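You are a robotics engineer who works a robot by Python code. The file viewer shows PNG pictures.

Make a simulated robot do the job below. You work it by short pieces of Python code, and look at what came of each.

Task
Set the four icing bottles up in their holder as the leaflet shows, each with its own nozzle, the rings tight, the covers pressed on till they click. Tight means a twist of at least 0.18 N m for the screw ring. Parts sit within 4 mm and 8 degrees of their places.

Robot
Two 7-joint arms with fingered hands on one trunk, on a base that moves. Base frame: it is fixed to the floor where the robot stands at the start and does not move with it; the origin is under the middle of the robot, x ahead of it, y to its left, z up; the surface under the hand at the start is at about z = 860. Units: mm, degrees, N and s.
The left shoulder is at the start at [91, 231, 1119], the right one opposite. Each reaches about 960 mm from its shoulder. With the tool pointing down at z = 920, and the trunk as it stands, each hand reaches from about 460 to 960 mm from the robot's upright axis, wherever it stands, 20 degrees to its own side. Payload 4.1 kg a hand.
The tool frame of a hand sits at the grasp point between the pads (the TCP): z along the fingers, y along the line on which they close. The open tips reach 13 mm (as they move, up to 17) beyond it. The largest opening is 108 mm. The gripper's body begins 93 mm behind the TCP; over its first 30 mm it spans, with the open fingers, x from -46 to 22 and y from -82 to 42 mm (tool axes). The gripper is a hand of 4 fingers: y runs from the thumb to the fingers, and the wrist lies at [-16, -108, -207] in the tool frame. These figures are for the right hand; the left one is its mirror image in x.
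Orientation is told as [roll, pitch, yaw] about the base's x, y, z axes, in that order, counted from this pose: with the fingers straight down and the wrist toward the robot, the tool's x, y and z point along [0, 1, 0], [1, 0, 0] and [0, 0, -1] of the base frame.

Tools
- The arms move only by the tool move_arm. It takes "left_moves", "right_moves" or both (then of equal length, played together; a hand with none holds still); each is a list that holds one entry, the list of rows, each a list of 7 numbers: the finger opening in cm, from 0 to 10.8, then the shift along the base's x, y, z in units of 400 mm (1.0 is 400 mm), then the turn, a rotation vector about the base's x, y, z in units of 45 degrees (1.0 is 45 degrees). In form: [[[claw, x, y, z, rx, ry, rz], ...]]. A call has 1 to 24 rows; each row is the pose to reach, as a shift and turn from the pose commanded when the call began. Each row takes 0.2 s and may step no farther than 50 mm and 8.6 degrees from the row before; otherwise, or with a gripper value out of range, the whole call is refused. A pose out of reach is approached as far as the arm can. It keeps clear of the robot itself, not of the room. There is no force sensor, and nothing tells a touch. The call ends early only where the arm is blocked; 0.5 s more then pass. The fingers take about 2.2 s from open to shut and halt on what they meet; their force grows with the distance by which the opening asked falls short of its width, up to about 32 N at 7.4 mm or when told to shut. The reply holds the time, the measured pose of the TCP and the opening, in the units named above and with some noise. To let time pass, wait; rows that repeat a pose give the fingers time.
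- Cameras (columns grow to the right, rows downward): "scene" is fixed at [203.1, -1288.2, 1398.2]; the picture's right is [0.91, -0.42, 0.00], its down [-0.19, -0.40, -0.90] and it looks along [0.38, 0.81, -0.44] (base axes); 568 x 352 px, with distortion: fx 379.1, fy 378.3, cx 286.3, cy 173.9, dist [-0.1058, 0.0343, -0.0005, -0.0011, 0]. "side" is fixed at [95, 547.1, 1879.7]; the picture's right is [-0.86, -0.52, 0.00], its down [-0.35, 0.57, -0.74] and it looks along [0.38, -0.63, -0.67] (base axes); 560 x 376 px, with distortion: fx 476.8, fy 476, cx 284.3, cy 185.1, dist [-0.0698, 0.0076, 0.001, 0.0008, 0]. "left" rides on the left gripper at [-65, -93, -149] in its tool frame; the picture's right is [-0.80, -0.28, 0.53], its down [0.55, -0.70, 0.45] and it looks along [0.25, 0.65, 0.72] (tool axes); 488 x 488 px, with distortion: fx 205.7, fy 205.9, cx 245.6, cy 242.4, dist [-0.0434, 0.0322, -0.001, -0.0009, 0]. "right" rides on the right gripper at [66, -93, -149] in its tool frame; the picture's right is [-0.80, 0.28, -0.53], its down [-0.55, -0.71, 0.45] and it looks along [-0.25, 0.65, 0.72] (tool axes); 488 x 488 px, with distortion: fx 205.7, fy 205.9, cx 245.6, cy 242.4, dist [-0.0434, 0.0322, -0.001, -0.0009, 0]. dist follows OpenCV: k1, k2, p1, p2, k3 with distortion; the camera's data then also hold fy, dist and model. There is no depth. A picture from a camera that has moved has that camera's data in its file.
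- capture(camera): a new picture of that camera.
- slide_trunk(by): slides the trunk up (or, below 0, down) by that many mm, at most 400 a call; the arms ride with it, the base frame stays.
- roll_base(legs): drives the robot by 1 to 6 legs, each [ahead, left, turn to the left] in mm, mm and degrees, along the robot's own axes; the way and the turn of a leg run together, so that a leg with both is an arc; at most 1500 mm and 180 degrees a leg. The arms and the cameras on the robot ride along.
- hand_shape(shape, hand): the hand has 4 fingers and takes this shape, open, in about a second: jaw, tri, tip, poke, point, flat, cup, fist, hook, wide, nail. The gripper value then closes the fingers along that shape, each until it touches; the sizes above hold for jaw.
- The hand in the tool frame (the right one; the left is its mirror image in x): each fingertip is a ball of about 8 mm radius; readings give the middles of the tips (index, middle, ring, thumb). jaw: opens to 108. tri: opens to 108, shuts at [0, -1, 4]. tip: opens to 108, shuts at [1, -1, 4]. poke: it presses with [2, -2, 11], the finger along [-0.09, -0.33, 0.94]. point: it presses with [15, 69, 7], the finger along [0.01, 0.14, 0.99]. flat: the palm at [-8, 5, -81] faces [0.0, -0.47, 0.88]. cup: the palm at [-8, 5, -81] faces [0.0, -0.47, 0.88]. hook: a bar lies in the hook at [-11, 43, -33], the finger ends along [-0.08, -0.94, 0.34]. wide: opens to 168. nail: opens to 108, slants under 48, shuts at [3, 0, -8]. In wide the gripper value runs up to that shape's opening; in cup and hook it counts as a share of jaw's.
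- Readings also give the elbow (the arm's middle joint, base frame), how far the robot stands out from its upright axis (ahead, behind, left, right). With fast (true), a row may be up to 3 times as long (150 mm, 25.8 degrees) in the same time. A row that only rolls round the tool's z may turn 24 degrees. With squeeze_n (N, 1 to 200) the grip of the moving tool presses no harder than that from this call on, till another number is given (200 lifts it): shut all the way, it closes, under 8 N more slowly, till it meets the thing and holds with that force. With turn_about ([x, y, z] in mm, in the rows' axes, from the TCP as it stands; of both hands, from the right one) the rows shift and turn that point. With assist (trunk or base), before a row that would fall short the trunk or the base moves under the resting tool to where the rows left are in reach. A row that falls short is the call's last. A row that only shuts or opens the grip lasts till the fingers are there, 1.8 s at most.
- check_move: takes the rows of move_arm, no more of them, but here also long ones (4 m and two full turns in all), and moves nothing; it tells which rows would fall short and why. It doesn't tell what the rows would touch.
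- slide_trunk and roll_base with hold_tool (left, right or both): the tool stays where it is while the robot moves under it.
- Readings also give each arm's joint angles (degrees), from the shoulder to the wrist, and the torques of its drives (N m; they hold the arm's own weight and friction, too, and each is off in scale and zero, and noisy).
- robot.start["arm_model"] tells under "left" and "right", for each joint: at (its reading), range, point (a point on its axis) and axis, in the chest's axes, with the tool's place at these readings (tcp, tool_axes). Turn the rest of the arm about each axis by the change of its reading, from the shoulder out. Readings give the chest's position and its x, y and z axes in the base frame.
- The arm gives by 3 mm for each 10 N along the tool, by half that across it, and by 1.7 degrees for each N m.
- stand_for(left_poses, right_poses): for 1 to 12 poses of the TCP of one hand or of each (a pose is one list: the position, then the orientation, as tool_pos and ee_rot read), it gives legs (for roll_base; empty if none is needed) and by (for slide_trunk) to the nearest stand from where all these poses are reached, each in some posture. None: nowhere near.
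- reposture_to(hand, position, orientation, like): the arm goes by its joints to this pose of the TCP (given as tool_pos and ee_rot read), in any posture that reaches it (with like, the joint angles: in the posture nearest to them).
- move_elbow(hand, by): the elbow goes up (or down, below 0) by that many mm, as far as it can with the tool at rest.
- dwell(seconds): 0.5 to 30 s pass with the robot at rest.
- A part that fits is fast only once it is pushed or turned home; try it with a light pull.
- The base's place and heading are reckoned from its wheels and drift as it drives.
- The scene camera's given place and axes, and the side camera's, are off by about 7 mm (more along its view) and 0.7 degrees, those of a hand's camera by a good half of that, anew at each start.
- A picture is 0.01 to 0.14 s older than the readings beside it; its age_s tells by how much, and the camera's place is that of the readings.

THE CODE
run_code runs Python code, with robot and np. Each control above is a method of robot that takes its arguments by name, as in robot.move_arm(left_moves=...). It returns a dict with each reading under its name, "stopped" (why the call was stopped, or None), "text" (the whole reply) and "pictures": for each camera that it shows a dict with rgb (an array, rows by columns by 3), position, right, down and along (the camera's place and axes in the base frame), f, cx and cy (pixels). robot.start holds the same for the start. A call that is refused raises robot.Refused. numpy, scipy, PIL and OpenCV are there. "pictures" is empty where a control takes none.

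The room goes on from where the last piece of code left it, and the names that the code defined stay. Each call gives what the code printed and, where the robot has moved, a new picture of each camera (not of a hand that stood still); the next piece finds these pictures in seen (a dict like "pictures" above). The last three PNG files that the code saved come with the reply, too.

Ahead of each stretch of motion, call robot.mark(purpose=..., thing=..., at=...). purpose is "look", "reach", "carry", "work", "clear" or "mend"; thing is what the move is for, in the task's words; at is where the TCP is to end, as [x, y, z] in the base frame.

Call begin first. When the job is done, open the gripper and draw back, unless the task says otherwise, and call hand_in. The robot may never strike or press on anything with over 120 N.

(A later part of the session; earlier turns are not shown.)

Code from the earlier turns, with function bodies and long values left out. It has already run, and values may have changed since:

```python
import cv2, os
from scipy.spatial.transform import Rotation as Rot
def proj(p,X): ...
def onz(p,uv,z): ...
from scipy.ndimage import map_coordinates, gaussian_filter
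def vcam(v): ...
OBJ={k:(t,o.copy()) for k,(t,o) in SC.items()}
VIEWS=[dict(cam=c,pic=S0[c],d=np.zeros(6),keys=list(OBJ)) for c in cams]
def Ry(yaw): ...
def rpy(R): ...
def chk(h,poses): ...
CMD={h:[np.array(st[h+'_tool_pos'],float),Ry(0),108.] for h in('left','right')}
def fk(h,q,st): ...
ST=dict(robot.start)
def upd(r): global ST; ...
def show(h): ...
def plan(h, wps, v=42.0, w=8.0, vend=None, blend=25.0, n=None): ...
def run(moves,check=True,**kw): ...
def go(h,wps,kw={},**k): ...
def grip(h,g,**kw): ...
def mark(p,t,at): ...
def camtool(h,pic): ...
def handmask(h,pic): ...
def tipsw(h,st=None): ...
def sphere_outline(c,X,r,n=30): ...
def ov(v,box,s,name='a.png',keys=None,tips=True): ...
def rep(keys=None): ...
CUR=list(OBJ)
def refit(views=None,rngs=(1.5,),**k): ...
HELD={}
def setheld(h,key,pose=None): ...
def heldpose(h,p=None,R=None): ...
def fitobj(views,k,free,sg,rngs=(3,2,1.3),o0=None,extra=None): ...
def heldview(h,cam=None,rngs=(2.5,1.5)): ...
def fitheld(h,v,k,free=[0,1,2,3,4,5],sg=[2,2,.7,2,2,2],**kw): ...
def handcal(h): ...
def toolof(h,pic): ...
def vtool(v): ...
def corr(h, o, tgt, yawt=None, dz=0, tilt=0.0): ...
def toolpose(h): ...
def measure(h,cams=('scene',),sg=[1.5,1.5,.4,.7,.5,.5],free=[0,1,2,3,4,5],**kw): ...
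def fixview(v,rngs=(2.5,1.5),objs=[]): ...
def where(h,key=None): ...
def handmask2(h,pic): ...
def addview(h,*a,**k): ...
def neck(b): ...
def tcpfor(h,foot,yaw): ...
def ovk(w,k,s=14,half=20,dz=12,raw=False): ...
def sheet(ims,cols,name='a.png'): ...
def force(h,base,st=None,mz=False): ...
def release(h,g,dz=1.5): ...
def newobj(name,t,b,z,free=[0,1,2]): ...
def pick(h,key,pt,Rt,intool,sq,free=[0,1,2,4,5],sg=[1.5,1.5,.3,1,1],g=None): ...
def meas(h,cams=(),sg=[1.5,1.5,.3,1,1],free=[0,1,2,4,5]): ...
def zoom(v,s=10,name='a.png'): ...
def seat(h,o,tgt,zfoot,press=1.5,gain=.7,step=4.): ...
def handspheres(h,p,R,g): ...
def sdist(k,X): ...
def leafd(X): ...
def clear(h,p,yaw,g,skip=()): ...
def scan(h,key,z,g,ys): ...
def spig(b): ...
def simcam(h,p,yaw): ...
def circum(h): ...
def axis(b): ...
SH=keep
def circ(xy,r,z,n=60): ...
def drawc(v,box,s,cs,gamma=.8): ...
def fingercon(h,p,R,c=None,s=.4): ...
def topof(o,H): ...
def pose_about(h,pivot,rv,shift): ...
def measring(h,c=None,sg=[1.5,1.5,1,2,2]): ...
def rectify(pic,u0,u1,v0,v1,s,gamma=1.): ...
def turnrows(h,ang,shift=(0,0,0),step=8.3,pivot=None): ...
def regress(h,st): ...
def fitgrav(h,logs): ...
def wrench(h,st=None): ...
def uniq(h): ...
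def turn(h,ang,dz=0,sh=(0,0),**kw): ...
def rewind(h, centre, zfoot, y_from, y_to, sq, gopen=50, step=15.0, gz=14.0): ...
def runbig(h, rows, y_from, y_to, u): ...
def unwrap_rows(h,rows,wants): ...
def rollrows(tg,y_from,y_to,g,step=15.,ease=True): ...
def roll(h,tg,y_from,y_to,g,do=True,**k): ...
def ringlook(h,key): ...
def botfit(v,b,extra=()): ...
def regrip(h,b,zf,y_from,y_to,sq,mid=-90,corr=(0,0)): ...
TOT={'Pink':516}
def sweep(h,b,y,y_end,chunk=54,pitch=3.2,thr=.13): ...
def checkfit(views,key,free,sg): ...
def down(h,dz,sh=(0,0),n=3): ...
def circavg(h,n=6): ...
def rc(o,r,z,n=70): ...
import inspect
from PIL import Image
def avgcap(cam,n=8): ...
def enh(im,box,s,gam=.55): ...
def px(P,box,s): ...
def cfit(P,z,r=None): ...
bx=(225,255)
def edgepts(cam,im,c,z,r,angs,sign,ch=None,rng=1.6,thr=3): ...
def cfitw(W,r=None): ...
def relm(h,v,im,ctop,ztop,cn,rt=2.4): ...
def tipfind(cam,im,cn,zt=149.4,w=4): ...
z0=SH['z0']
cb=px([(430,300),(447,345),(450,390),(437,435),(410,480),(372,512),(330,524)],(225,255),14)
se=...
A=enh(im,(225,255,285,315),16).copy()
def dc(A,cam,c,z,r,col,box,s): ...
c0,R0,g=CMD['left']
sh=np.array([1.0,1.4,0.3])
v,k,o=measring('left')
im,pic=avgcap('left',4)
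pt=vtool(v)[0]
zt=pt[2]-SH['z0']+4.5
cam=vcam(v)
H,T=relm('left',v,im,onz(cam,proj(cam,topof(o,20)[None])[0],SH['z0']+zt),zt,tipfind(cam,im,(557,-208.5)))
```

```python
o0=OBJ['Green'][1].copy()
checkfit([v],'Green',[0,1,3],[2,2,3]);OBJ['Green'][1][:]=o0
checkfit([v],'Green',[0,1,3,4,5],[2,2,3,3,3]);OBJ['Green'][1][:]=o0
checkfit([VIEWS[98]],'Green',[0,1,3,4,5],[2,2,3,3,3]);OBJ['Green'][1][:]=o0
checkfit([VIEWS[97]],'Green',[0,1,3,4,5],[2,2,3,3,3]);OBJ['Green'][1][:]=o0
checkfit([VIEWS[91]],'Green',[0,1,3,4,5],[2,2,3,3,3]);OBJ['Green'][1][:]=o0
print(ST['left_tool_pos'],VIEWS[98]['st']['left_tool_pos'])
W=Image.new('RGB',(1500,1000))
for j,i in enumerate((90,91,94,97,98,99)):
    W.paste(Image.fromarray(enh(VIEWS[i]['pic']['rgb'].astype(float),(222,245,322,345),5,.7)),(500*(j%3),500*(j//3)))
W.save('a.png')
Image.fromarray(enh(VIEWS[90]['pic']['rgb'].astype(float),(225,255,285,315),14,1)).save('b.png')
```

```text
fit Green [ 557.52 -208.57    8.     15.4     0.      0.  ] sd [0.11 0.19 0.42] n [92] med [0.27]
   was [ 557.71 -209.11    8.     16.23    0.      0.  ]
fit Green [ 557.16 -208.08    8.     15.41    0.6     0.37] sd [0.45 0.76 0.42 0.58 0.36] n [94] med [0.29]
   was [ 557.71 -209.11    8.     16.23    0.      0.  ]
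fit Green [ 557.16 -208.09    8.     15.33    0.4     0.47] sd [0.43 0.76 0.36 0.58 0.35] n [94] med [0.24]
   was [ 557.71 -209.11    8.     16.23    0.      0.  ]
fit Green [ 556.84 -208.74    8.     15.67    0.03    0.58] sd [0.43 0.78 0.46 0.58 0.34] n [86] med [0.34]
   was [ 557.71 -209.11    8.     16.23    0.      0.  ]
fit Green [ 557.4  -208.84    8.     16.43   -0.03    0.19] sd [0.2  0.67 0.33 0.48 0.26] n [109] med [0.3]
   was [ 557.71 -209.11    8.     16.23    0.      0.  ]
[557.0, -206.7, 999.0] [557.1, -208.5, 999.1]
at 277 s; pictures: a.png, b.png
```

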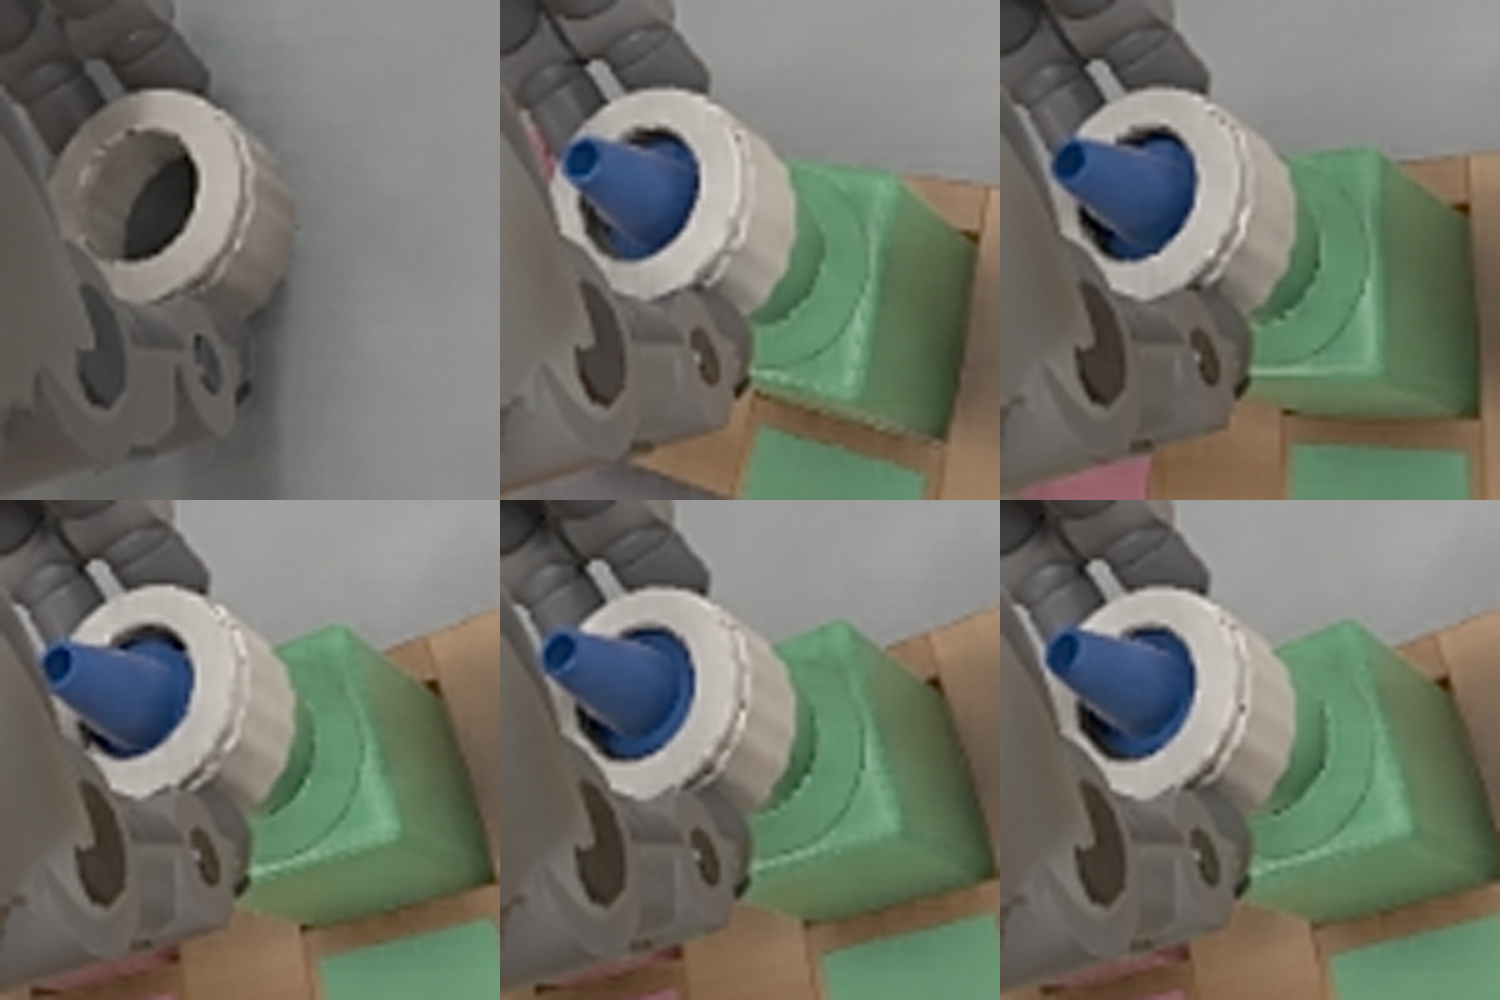

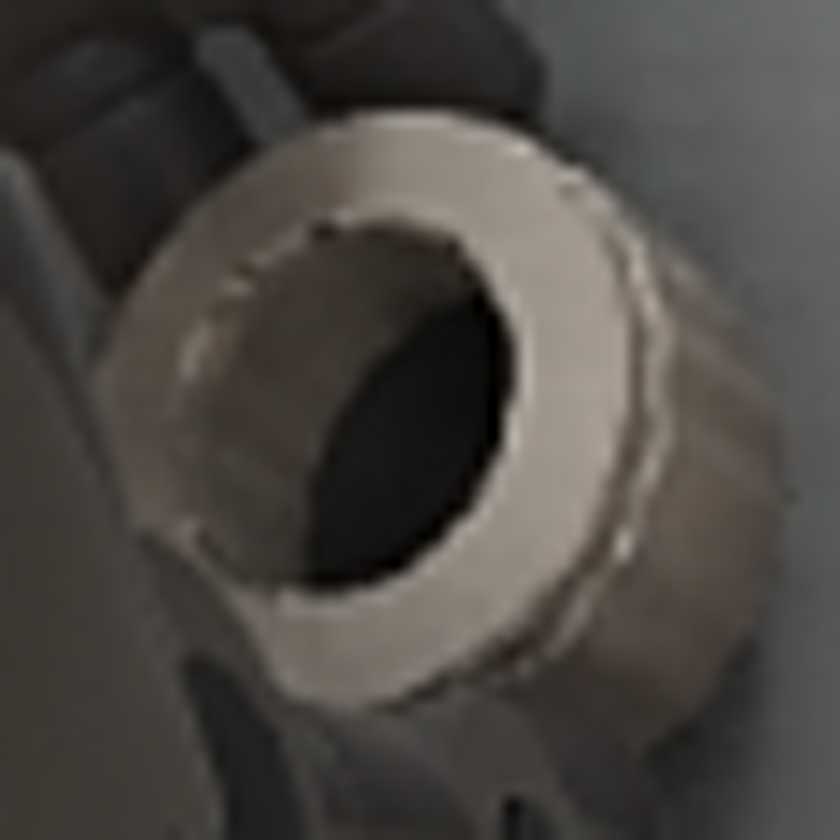

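```python
def rel(h='left',dz=4.0,name='a.png'):
    v,k,o=measring(h);im,pic=avgcap(h,3);pt=vtool(v)[0];zt=pt[2]-SH['z0']+dz;cam=vcam(v)
    H,T=relm(h,v,im,onz(cam,proj(cam,topof(o,20)[None])[0],SH['z0']+zt),zt,tipfind(cam,im,topof(o,20)[:2]+[.5,1]));print('zt',zt,'ring-tip',H-T)
    Image.fromarray(enh(im,(220,252,290,322),11)).save(name);return v,o,H,T
down('left',-3.0,(.9,-.4),n=3)
v,o,H,T=rel()
```

```text
down -3.0 pos [558.9, -208.2, 997.7] cmd [ 561.55 -209.29  995.21] W [ 0.49  0.08 -0.38 -0.06]
fit held63 [ 557.35 -209.07  111.14   89.14    1.64   -0.44] sd [0.23 0.26 0.44 0.56 0.6 ] n [103] med [0.23]
   tcp [ 559.09 -206.5   995.76] off [-2.46  2.79  0.55] in tool [-1.97 -2.79 12.51] top [ 557.21 -209.61 1002.16]
a0 66.62196792460884 hole (array([ 558.19, -207.16,   11.46]), np.float64(0.09129947104355018), 42) tip (array([ 557.78, -207.24,    2.57]), np.float64(0.10021434194916656), 24)
zt 127.72714162716136 ring-tip [0.41 0.08]
at 278 s; pictures: scene, side, a.png
```

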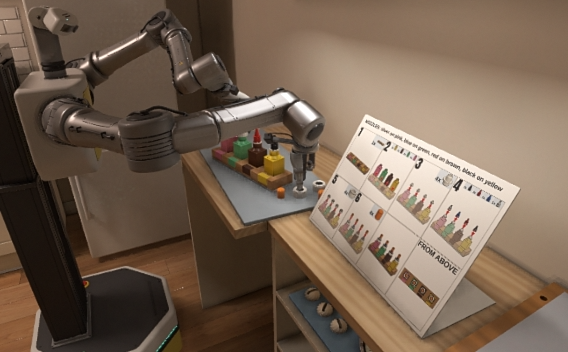

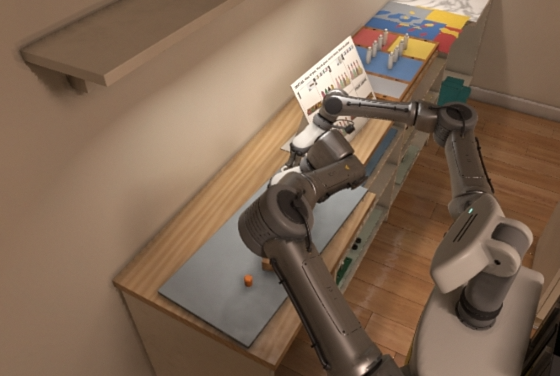

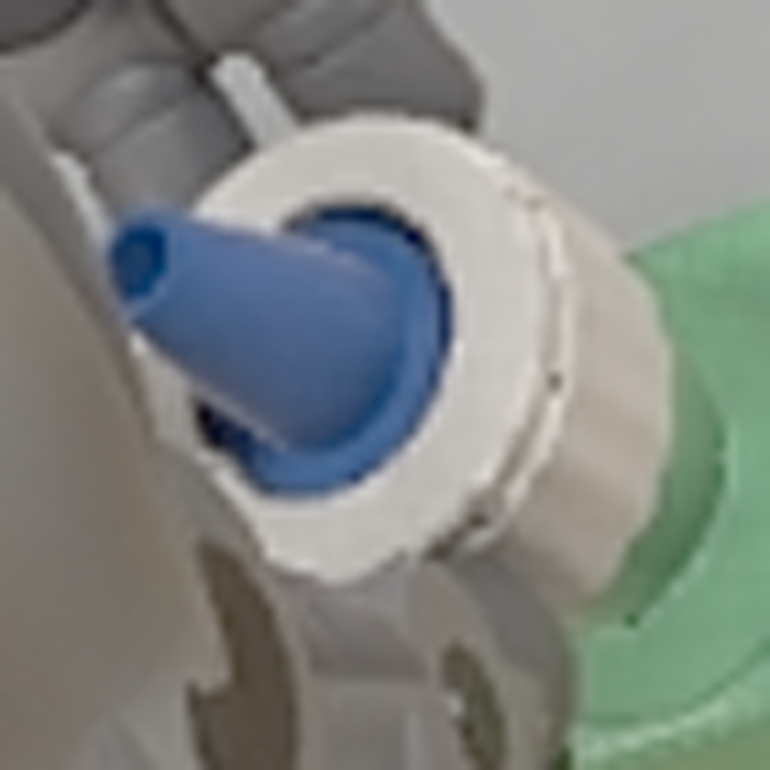

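```python
pt,Rt=vtool(v)
HELD['left']['p']=Rt.T@(np.array([557.9,-207.5,SH['z0']+108.6])-pt);print(HELD['left']['p'])
OBJ['Green'][1][:4]=[557.55,-208.6,8,15.5];TOT['Green']=0
mark('work','screw ring (green bottle)',[558.5,-207.5,991])
rows=turnrows('left',-24,(-.3,-1.0,-4.8),step=6.5)
rows=[(p,Rot.from_rotvec([-1.0*(i+1)/len(rows),0,0],degrees=True).as_matrix()@R,g) for i,(p,R,g) in enumerate(rows)]
run({'left':rows},check=False);print(wrench('left')[0],ST['left_tool_pos'],CMD['left'][0])
v,k,o=measring('left');Image.fromarray(enh(v['pic']['rgb'].astype(float),(215,245,305,335),9)).save('a.png')
```

```text
[-0.99 -1.55 15.09]
[ 0.99 -0.95  1.93  0.02 -0.02 -0.05] [559.5, -208.1, 991.9] [ 561.54 -210.84  990.41]
fit held64 [ 557.24 -210.01  105.22   64.89   -0.9    -0.61] sd [0.3  0.2  0.52 0.56 0.66] n [85] med [0.21]
   tcp [ 559.12 -208.48  991.61] off [-2.42  2.37  1.2 ] in tool [-1.82 -2.01 14.31] top [ 557.03 -209.71  996.25]
at 280 s; pictures: scene, left, side, a.png
```

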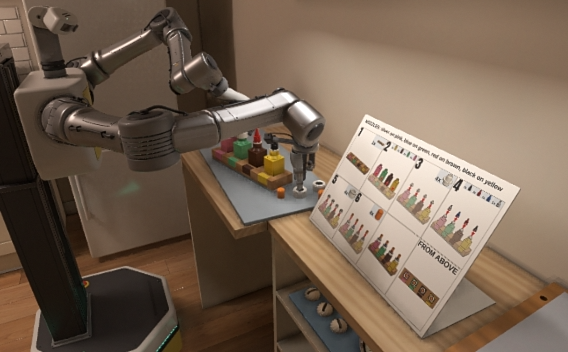

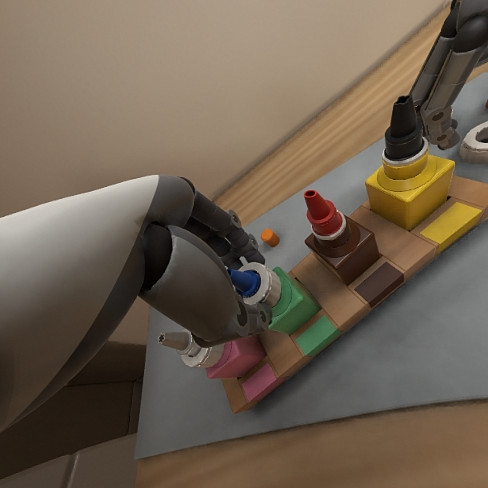

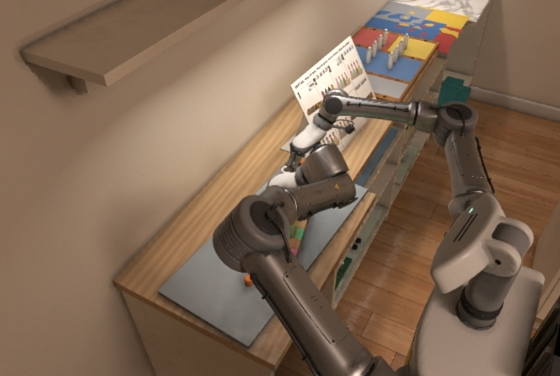

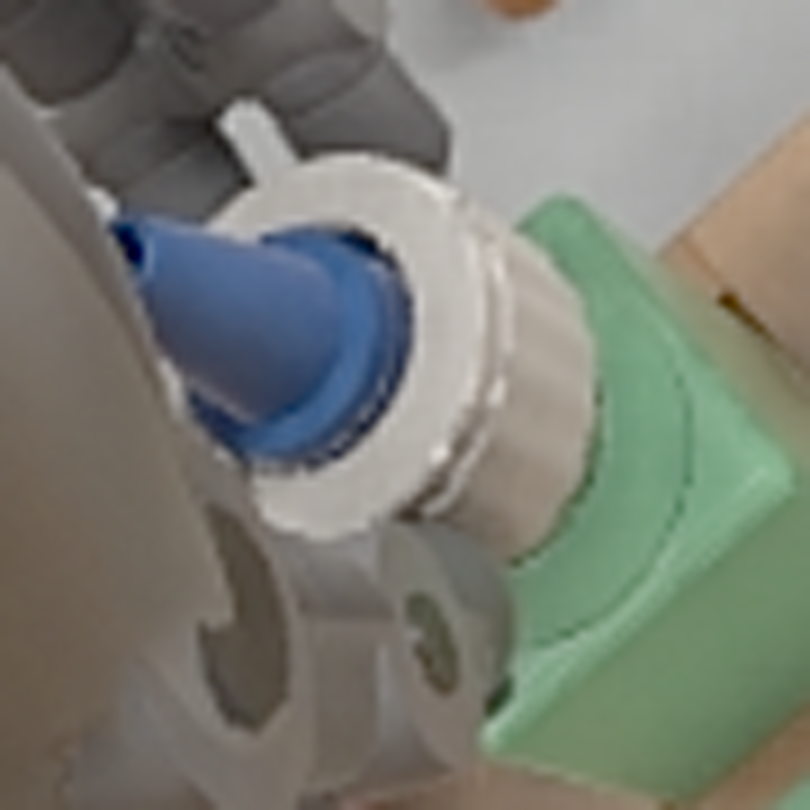

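```python
HELD['left']['p']=np.array([-1.3,-1.3,15.])
print(rpy(CMD['left'][1]))
w=turn('left',-60,-1.7,(0,.3));TOT['Green']+=60
y,w=sweep('left','Green',-55,-170,chunk=115)
v,k,o=measring('left');Image.fromarray(enh(v['pic']['rgb'].astype(float),(215,245,305,335),9)).save('a.png')
```

```text
[ 1.7  -0.24  5.  ]
yaw -55.1 pos [559.9, -211.1, 990.0] cmd [ 561.79 -212.02  988.71] open 29.2 tips [[-9.6, 19.9, 4.2], [9.3, 20.6, 4.9], [1.9, -26.0, 3.0]] W [-0.99  0.12  2.23 -0.03] q [111.4, 26.8, -90.2, 105.0, 75.2, -46.8, 58.2]
yaw -170.1 pos [556.9, -211.2, 991.2] cmd [ 559.32 -212.56  987.69] open 29.6 tips [[-9.6, 19.9, 4.2], [9.0, 21.0, 3.9], [2.4, -24.9, 3.2]] W [ 0.61  1.66  0.9  -0.01] q [106.3, -4.1, -60.3, 32.6, 126.1, -110.3, -101.9]
total 175 yaw -170
fit held65 [ 557.54 -210.04  102.2  -110.14    2.75    1.1 ] sd [0.32 0.25 0.51 0.89 0.76] n [75] med [0.28]
   tcp [ 556.76 -210.7   989.93] off [-2.56  1.86  2.24] in tool [-1.08 -1.16 15.65] top [ 557.9  -210.95  993.21]
at 285 s; pictures: scene, left, side, a.png
```

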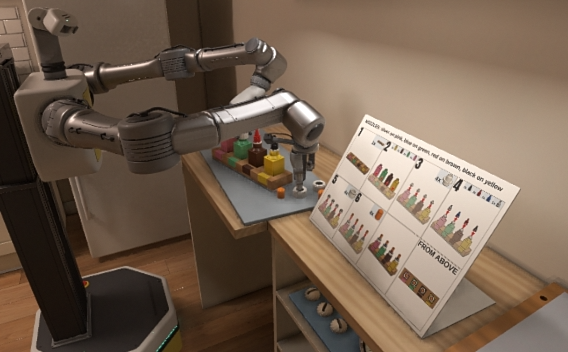

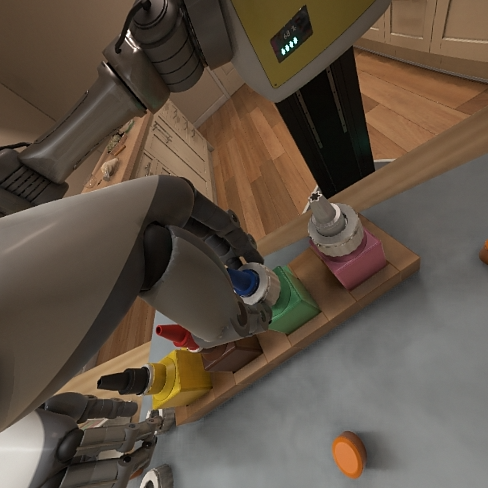

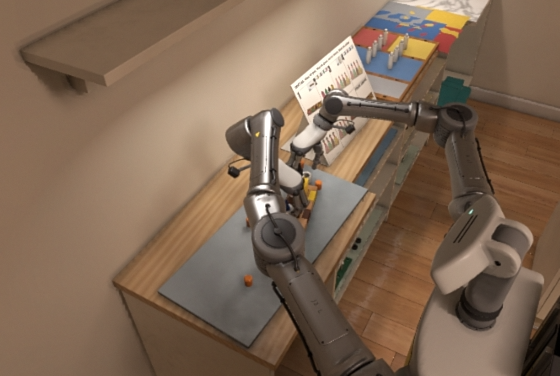

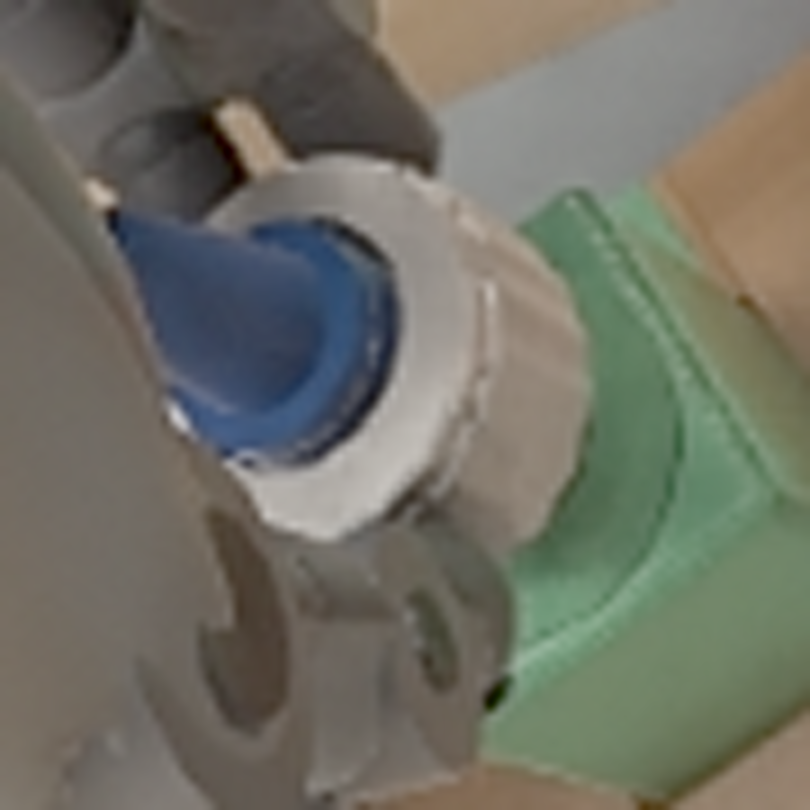

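```python
mark('work','screw ring (green bottle)',[557.5,-208.6,988])
v=regrip('left','Green',102.7,-170,55,16);print(OBJ['RingG'],HELD['left']['p'])
Image.fromarray(enh(v['pic']['rgb'].astype(float),(215,245,305,335),8)).save('a.png')
y,w=sweep('left','Green',55,-170,chunk=113)
v,k,o=measring('left')
```

```text
fit RingG [ 557.92 -210.37  103.52    0.      0.      0.  ] sd [0.09 0.38 0.61] n [118] med [0.27]
tcp [ 555.8  -208.01  987.9 ] ring in tool [-3.09 -0.81 12.33]
[ 0.2   0.37 -0.71  0.01 -0.01 -0.02] (array([-0.84, -0.06]), np.float64(24.470696114191053))
('ring', array([ 557.92, -210.37,  103.52,    0.  ,    0.  ,    0.  ])) [-0.42 -0.03 14.  ]
yaw -57.9 pos [560.5, -210.8, 986.4] cmd [ 560.89 -211.98  986.03] open 30.2 tips [[-10.1, 21.2, 4.0], [10.7, 21.7, 3.6], [2.2, -24.5, 3.2]] W [-0.79  0.78  0.05 -0.03] q [110.9, 27.2, -90.4, 104.2, 78.4, -44.1, 53.6]
yaw -169.8 pos [561.2, -212.3, 986.1] cmd [ 560.57 -212.59  985.03] open 28.9 tips [[-9.4, 21.4, 4.9], [9.7, 22.5, 4.3], [2.7, -24.0, 2.7]] W [-0.99  0.87  1.5  -0.01] q [107.2, -9.4, -55.0, 23.0, 118.3, -114.5, -104.8]
total 400 yaw -170
fit held66 [ 558.55 -210.49   99.46  135.11    3.05    0.72] sd [0.3  0.23 0.52 0.78 0.72] n [82] med [0.31]
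   tcp [ 559.47 -211.45  986.26] off [-1.09  1.14  1.23] in tool [-1.08  0.6  14.77] top [ 558.79 -211.5   990.46]
at 300 s; pictures: scene, left, side, a.png
```

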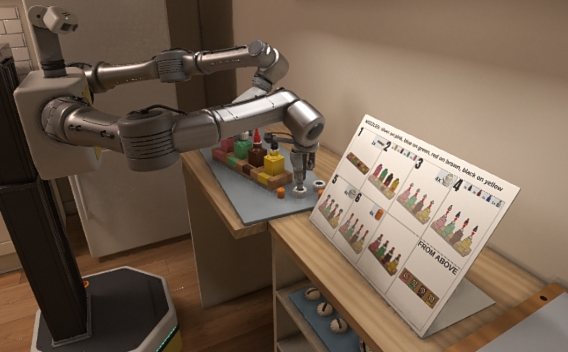

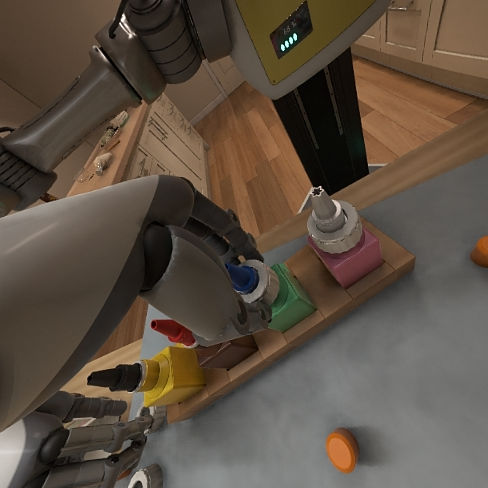

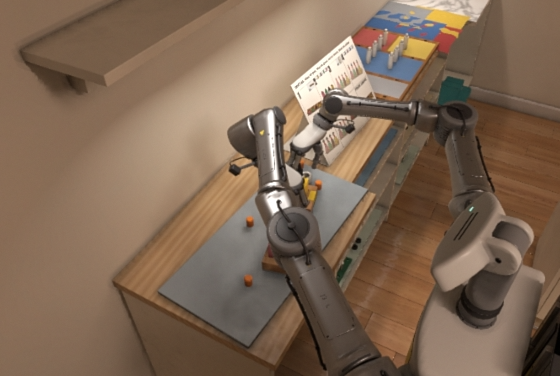

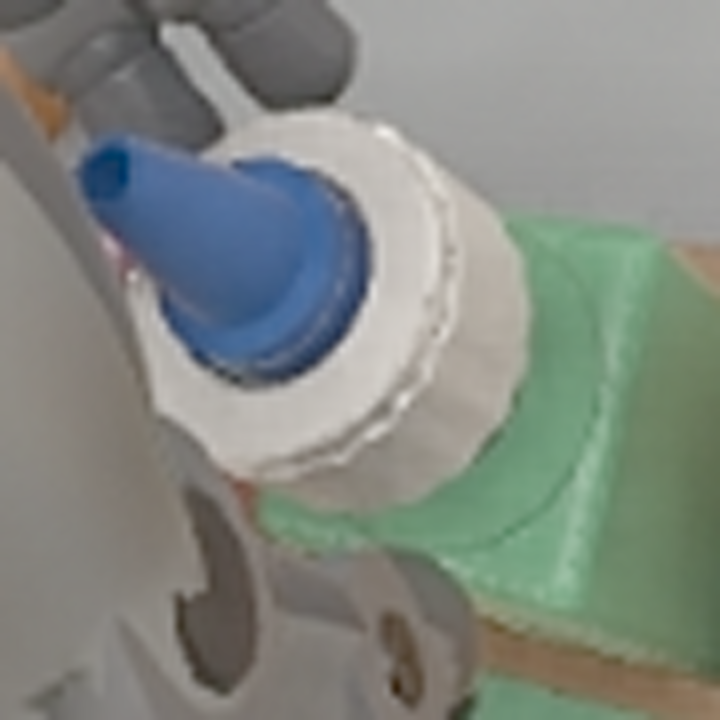

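```python
def sweep2(h,b,y,y_end,chunk=113,pitch=3.2,thr=.13,drift=(0,0),span=225.):
    while y>y_end+1:
        a=min(chunk,y-y_end);w=turn(h,-a,-pitch*a/360,np.array(drift)*a/span);y-=a;TOT[b]+=a
        if w[5]>thr: break
    print('total',TOT[b],'yaw',y);return y,w
OBJ['Green'][1][:2]=[557.7,-209.4]
for i in range(2):
    zf=104.5-3*TOT['Green']/360
    v=regrip('left','Green',zf,-170,55,16,corr=(1.,-.3));print(OBJ['RingG'][1],zf)
    y,w=sweep2('left','Green',55,-170,drift=(-1.8,1.2))
    if w[5]>.13: break
v,k,o=measring('left')
```

```text
fit RingG [ 558.49 -210.99  104.43    0.      0.      0.  ] sd [0.08 0.34 0.57] n [118] med [0.33]
tcp [ 557.65 -207.66  986.07] ring in tool [-2.53 -2.19  9.64]
[ 0.57  0.8  -0.3  -0.   -0.   -0.02] (array([0.13, 1.28]), np.float64(24.087129348041675))
[ 558.49 -210.99  104.43    0.      0.      0.  ] 101.16666666666667
yaw -57.9 pos [557.6, -210.5, 985.2] cmd [ 559.22 -211.54  984.49] open 29.7 tips [[-9.1, 23.1, 4.3], [9.9, 23.3, 3.7], [0.5, -22.8, 3.1]] W [ 0.48  0.07 -2.1  -0.03] q [111.1, 27.3, -90.8, 104.8, 78.1, -43.7, 54.2]
yaw -170.1 pos [560.1, -212.1, 985.1] cmd [ 559.34 -211.27  983.5 ] open 29.6 tips [[-9.3, 22.2, 3.5], [9.9, 23.3, 3.7], [0.5, -22.8, 3.1]] W [ 0.17  1.09 -1.   -0.05] q [105.9, -6.5, -57.9, 29.5, 121.7, -112.3, -102.1]
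total 625 yaw -170
fit RingG [ 558.04 -210.74  100.85    0.      0.      0.  ] sd [0.09 0.38 0.63] n [109] med [0.31]
tcp [ 557.66 -208.05  986.44] ring in tool [-1.83 -1.94 13.56]
[ 0.38  0.54 -0.52  0.01 -0.02  0.03] (array([-0.69, -0.68]), np.float64(24.770985668661623))
[ 558.04 -210.74  100.85    0.      0.      0.  ] 99.29166666666667
yaw -57.9 pos [557.0, -210.2, 985.8] cmd [ 559.7  -212.83  982.62] open 31.7 tips [[-9.0, 22.4, 3.3], [9.1, 21.5, 3.9], [2.0, -25.3, 2.3]] W [ 1.06 -0.31  2.11  0.  ] q [111.1, 27.2, -91.1, 104.7, 77.8, -43.4, 54.3]
yaw -170.3 pos [556.8, -211.3, 983.9] cmd [ 558.06 -212.53  981.62] open 31.2 tips [[-10.0, 21.0, 4.1], [8.8, 21.4, 3.9], [2.0, -25.3, 2.3]] W [ 1.13  2.43  3.54 -0.01] q [106.1, -6.9, -58.2, 28.8, 122.2, -112.3, -102.8]
total 850 yaw -170
fit held67 [ 557.81 -209.5    98.04  134.7     3.03    0.75] sd [0.3  0.22 0.51 0.81 0.71] n [76] med [0.29]
   tcp [ 557.01 -210.89  983.96] off [-1.05  1.64  2.33] in tool [-1.31 -1.15 13.86] top [ 558.06 -210.5   989.05]
at 329 s; pictures: scene, side
```

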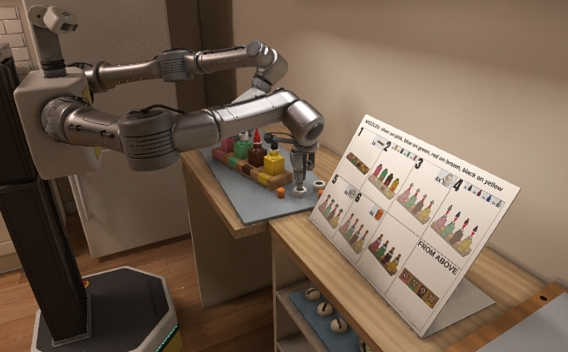

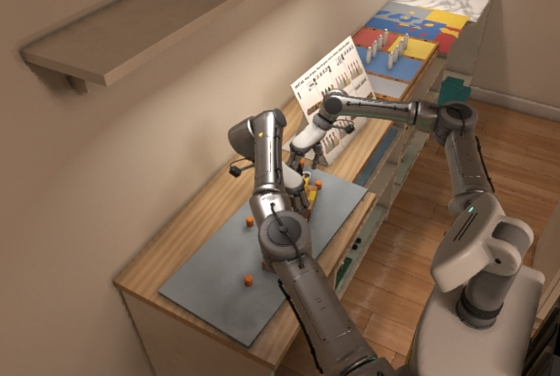

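```python
print([j['range'] for j in robot.start['arm_model']['left']['joints']] if 'joints' in robot.start['arm_model']['left'] else robot.start['arm_model']['left'].keys())
zf=104.7-3*TOT['Green']/360
v=regrip('left','Green',zf,-170,68,20,corr=(1.,-.3));print(OBJ['RingG'][1],zf)
y,w=sweep2('left','Green',68,-102,chunk=170,drift=(-1.8,2))
if w[5]<.13: y,w=sweep2('left','Green',y,-183,chunk=27,drift=(-1.8,2))
v,k,o=measring('left')
```

```text
dict_keys(['at', 'range', 'point', 'axis', 'slides', 'tcp', 'tool_axes'])
fit RingG [ 557.54 -210.23   97.69    0.      0.      0.  ] sd [0.1  0.4  0.67] n [104] med [0.33]
tcp [ 556.52 -208.61  984.01] ring in tool [-1.49 -1.13 14.29]
[ 0.39  0.62 -1.68 -0.01  0.   -0.09] (array([0.67, 0.88]), np.float64(23.895448416650964))
[ 557.54 -210.23   97.69    0.      0.      0.  ] 97.61666666666667
yaw -102.2 pos [556.8, -208.8, 982.2] cmd [ 558.98 -209.78  980.44] open 29.7 tips [[-8.6, 22.9, 3.8], [9.9, 21.9, 3.8], [1.8, -23.6, 2.8]] W [ 0.98 -1.79  0.97 -0.06] q [100.1, 23.3, -73.0, 88.1, 113.2, -55.5, -20.6]
total 1020 yaw -102
yaw -128.9 pos [557.7, -208.4, 981.5] cmd [ 559.02 -209.49  980.2 ] open 30.3 tips [[-8.6, 22.9, 3.8], [9.9, 21.9, 3.8], [1.8, -23.6, 2.8]] W [ 0.8  -1.49  0.17 -0.02] q [97.5, 14.7, -63.8, 70.7, 122.7, -77.0, -53.7]
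yaw -156.1 pos [557.8, -208.5, 981.3] cmd [ 559.05 -209.31  979.96] open 30.4 tips [[-8.5, 22.1, 3.5], [9.7, 21.2, 3.8], [1.8, -23.6, 2.8]] W [ 0.84 -0.04 -1.61 -0.17] q [100.8, 3.0, -59.1, 48.6, 124.6, -100.1, -82.9]
Traceback (most recent call last):
  File "code121", line 5, in <module>
    if w[5]<.13: y,w=sweep2('left','Green',y,-183,chunk=27,drift=(-1.8,2))
                     ~~~~~~^^^^^^^^^^^^^^^^^^^^^^^^^^^^^^^^^^^^^^^^^^^^^^^
  File "code120", line 3, in sweep2
    a=min(chunk,y-y_end);w=turn(h,-a,-pitch*a/360,np.array(drift)*a/span);y-=a;TOT[b]+=a
                           ~~~~^^^^^^^^^^^^^^^^^^^^^^^^^^^^^^^^^^^^^^^^^^
  File "code85", line 3, in turn
    run({h:turnrows(h,ang,(sh[0],sh[1],dz))},**kw);w=wrench(h)[0]
    ~~~^^^^^^^^^^^^^^^^^^^^^^^^^^^^^^^^^^^^^^^^^^^
Exception: left hand would fall short: row 3, 4 (row 3: joint 6 at its end (1 is at the shoulder); short by 0.0 mm and 4.0 degrees; no clear posture reaches the last pose from here; it does with the base 100.0 mm ahead and 0.0 to the left; it does with the tool turned by [-2.0, -30.0, 0.0] degrees about the base axes; with assist the robot looks for a place from which the rows are in reach)
left fingertips at the last pose, as now bent (base frame): [[536.0, -197.0, 977.0], [536.0, -216.0, 977.0], [560.0, -234.0, 1052.0], [580.0, -209.0, 979.0]]
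at 344 s; pictures: scene, left, side
```

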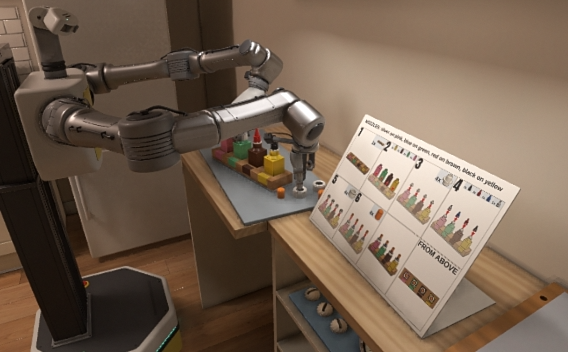

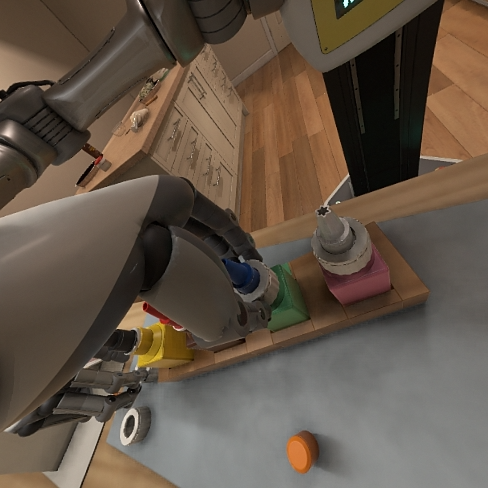

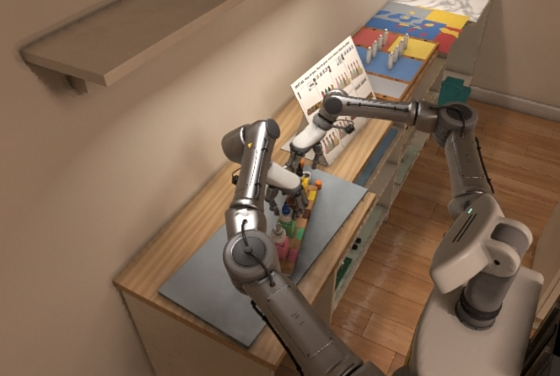

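```python
v=regrip('left','Green',95.8,-156,-30,20,corr=(.3,-.3));print(OBJ['RingG'][1])
y,w=sweep2('left','Green',-30,-111,chunk=27,pitch=2,thr=.15)
for i in range(3):
    r=robot.capture(camera='left')
v,k,o=measring('left')
```

```text
fit RingG [ 556.55 -210.38   97.53    0.      0.      0.  ] sd [0.41 0.09 0.67] n [109] med [0.35]
tcp [ 556.95 -209.6   982.19] ring in tool [-0.79  0.07 12.64]
[-0.38  0.75 -0.25 -0.01  0.02 -0.03] (array([-0.39, -0.01]), np.float64(24.30964883229158))
[ 556.55 -210.38   97.53    0.      0.      0.  ]
yaw -57.0 pos [557.6, -210.5, 981.9] cmd [ 559.27 -211.25  979.98] open 30.1 tips [[-8.9, 22.3, 4.1], [9.3, 21.1, 3.7], [0.0, -22.6, 3.5]] W [ 1.24 -0.01 -0.18  0.01] q [114.9, 27.1, -95.9, 105.1, 78.5, -38.8, 57.6]
yaw -83.6 pos [557.8, -209.2, 981.2] cmd [ 559.3  -211.33  979.83] open 28.6 tips [[-8.9, 22.3, 4.1], [9.3, 21.1, 3.7], [0.0, -22.6, 3.5]] W [ 2.68  1.75 -0.03  0.3 ] q [108.3, 26.6, -86.0, 96.5, 104.5, -40.6, 7.5]
total 1128 yaw -84
fit held68 [ 555.66 -210.83   94.95  -53.53    0.42   -0.73] sd [0.2  0.33 0.53 0.93 0.57] n [82] med [0.33]
   tcp [ 557.16 -210.21  981.1 ] off [-2.14  1.12  1.27] in tool [-1.52  0.47 14.12] top [ 555.41 -210.97  985.98]
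at 353 s; pictures: scene, left, side
```

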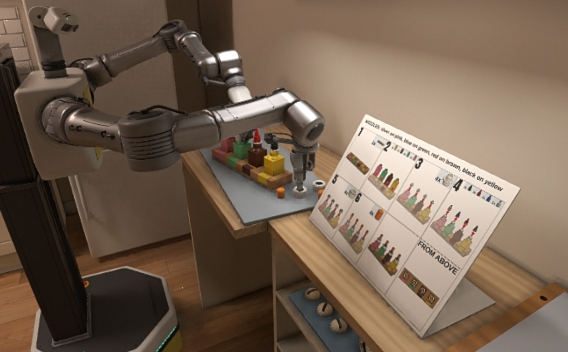

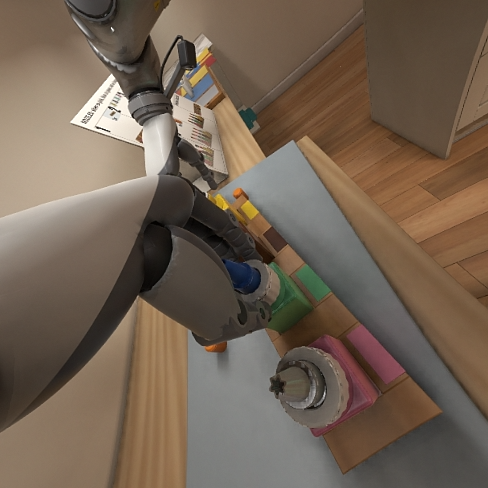

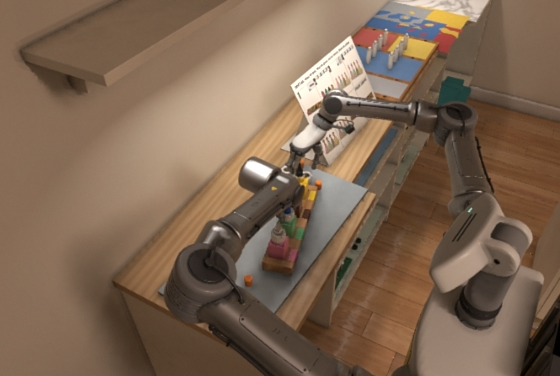

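```python
w=turn('left',-7,0);TOT['Green']+=7
v,k,o=measring('left')
for key in ('hold','Green'):
    o0=OBJ[key][1].copy();checkfit([v],key,[0,1,3],[2,2,5]);OBJ[key][1][:]=o0
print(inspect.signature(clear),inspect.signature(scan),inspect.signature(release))
```

```text
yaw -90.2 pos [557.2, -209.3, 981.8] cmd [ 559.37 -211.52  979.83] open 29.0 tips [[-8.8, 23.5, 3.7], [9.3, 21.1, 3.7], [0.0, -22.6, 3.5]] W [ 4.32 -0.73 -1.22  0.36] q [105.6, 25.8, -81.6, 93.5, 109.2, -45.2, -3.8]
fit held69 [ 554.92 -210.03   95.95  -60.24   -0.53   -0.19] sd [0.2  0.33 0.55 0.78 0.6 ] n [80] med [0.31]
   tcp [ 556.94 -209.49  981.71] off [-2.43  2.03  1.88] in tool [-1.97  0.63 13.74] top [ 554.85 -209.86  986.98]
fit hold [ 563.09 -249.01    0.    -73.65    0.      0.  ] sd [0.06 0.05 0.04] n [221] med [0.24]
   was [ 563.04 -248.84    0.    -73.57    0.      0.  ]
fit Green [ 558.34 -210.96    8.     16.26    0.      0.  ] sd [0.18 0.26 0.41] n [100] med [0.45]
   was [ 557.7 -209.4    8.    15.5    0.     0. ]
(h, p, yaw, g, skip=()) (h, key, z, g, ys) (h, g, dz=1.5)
at 354 s; pictures: scene, left, side
```

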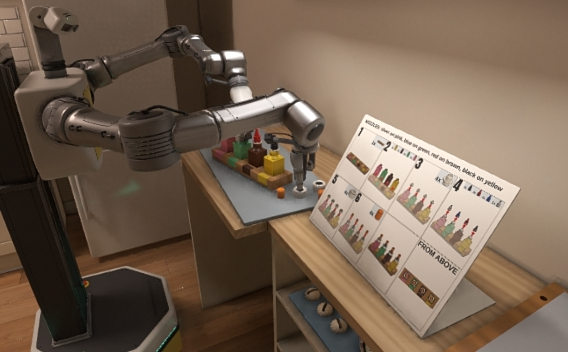

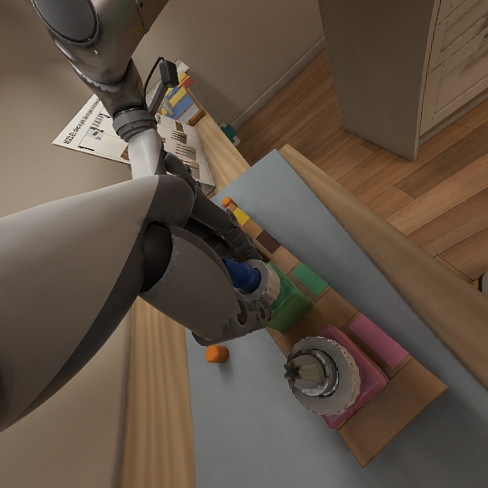

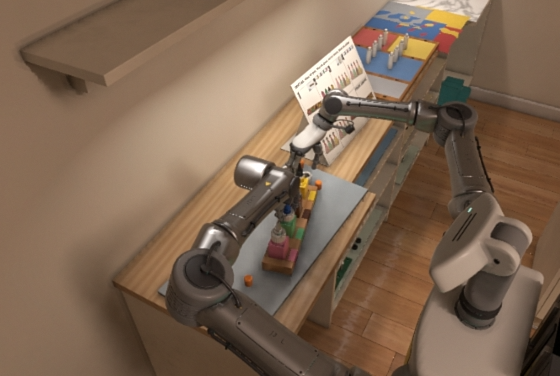

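```python
mark('clear','screw ring (green bottle)',[725,-100,935])
c0,R0,g=CMD['left']
run({'left':[(c0,R0,48)]},check=False)
OBJ['RingG']=('ring',np.array([556.8,-210.2,95.3,0,0,0]));CUR.append('RingG')
go('left',[(c0+[0,0,78],-88,48),(np.array([670,-135,1050]),-78,40),(np.array([725,-100,935]),-75,34)])
show('left')
v=addview('left');fixview(v)
ov(v,(0,0,488,488),2,'a.png')
vr,ptr,Rtr=where('right','ringD')
print(OBJ['ringD'],OBJ['ringC'])
```

```text
left t 358.3 pos [724.5, -100.0, 935.1] rot [-0.2, 0.3, -74.9] open 35.6 cmd [ 725. -100.  935.] [  0.   0. -75.] 34.0
  tips [[-8.7, 24.8, 3.4], [9.9, 24.4, 3.9], [26.6, -6.9, -59.9], [2.8, -25.1, 3.3]] q [96.7, 28.2, -81.7, 72.2, 110.9, -50.0, -16.2] tq [27.82, 9.17, 8.7, -1.96, -0.65, 0.75, 0.08]
left t 358.3 pos [724.5, -100.0, 935.1] rot [-0.2, 0.3, -74.9] open 35.6 cmd [ 725. -100.  935.] [  0.   0. -75.] 34.0
  tips [[-8.7, 24.8, 3.4], [9.9, 24.4, 3.9], [26.6, -6.9, -59.9], [2.8, -25.1, 3.3]] q [96.7, 28.2, -81.7, 72.2, 110.9, -50.0, -16.2] tq [27.82, 9.17, 8.7, -1.96, -0.65, 0.75, 0.08]
ringD in tool [-1.14 -1.63 44.66] tcp [ 635.6  -457.03  916.69] cmd [ 635.51 -458.42  915.3 ]
('ring', array([ 635.73, -459.06,    0.  ,    0.  ,    0.  ,    0.  ])) ('ring', array([ 702.  , -451.03,    0.  ,    0.  ,    0.  ,    0.  ]))
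at 358 s; pictures: scene, left, side, a.png
```

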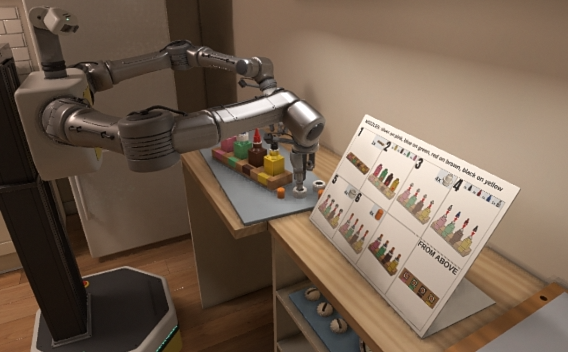

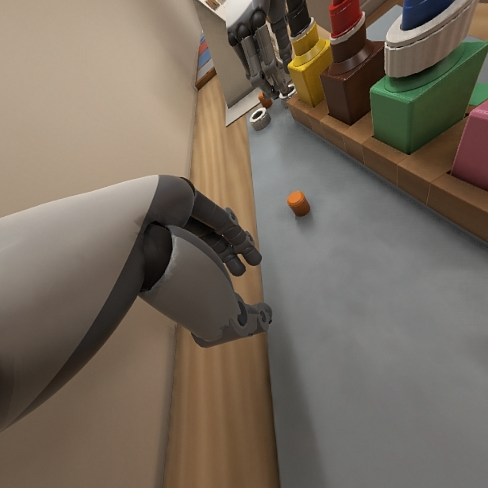

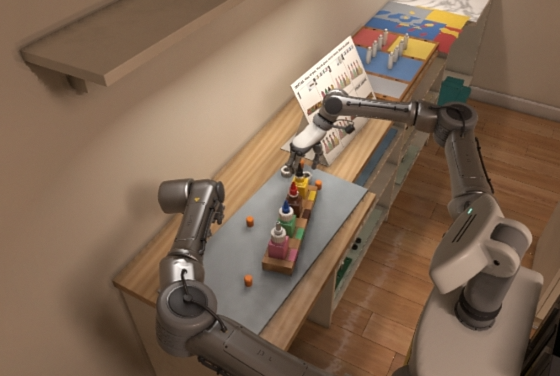

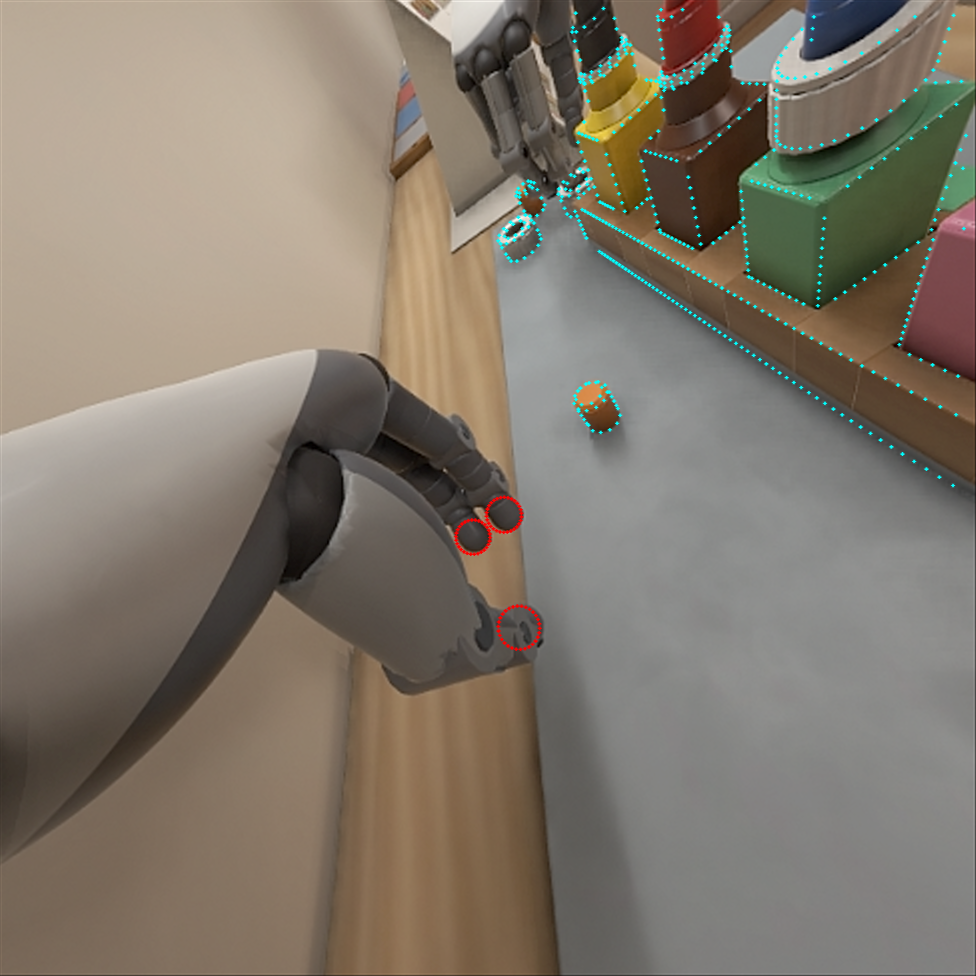

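```python
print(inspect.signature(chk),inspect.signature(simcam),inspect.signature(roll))
for yy in (170,190,205):
    P=[(np.array([635,-458,1060]),Ry(70),30),(np.array([603,-358.5,1060]),Ry(130),30),(np.array([603,-358.5,1060]),Ry(yy),30),(np.array([603,-358.5,990]),Ry(yy),30)]+[(np.array([603,-358.5,988]),Ry(a),30) for a in np.arange(yy-25,-140,-20)]
    print(yy,np.arange(yy-25,-140,-20));print(chk('right',P))
def leftview(p,yaw):
    R=Ry(yaw);c=dict(vcam(v));pv,Rv=vtool(v);dR=R@Rv.T
    for kk in ('right','down','along'): c[kk]=dR@np.array(c[kk])
    c['position']=np.array(p)+dR@(np.array(c['position'])-pv);return c
for p,yw in (((725,-100,1000),-85),((730,-110,1010),-90),((740,-120,1020),-95)):
    c=leftview(p,yw);print(p,yw,c['position'],proj(c,np.array([[603,-358.5,1021],[603,-358.5,980],[579.5,-284,1021],[579.5,-284,980],[557,-210,1021]])).round(0).tolist())
```

```text
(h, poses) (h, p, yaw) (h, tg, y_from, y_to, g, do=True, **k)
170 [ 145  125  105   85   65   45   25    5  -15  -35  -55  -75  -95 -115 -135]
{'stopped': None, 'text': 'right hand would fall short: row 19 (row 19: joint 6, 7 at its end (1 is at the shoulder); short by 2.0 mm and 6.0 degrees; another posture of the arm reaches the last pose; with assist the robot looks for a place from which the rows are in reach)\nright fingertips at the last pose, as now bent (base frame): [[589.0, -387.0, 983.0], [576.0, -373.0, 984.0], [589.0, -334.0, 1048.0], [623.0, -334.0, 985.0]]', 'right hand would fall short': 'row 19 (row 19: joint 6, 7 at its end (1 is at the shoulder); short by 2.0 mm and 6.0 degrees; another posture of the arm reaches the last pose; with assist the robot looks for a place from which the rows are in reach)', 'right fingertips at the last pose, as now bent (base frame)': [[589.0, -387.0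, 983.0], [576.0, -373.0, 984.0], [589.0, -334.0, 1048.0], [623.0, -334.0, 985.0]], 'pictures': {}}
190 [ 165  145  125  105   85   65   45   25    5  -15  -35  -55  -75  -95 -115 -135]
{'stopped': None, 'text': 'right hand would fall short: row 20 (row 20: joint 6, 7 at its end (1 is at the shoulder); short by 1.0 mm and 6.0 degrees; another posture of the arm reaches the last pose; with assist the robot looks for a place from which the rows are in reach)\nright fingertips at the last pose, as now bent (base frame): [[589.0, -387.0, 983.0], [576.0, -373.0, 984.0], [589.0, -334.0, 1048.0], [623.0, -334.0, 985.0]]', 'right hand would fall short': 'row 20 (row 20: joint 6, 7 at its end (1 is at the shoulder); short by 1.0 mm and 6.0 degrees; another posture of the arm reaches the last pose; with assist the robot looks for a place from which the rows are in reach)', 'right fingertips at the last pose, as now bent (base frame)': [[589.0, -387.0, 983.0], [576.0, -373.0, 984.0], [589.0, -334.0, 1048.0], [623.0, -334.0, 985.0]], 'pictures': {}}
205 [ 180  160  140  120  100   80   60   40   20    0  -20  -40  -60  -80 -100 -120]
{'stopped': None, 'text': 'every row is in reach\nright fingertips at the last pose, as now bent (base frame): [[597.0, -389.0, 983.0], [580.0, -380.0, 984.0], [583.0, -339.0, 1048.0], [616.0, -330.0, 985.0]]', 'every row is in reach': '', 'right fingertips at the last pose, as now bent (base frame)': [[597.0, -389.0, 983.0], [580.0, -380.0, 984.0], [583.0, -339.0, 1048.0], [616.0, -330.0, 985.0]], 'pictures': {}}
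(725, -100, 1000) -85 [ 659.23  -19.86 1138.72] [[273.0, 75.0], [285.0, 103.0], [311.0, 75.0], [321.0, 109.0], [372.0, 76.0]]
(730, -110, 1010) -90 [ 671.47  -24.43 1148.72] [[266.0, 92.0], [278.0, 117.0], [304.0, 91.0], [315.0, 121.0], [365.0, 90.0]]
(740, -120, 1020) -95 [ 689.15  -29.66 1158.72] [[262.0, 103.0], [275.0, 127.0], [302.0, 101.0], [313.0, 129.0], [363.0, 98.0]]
at 358 s; pictures: scene, side
```

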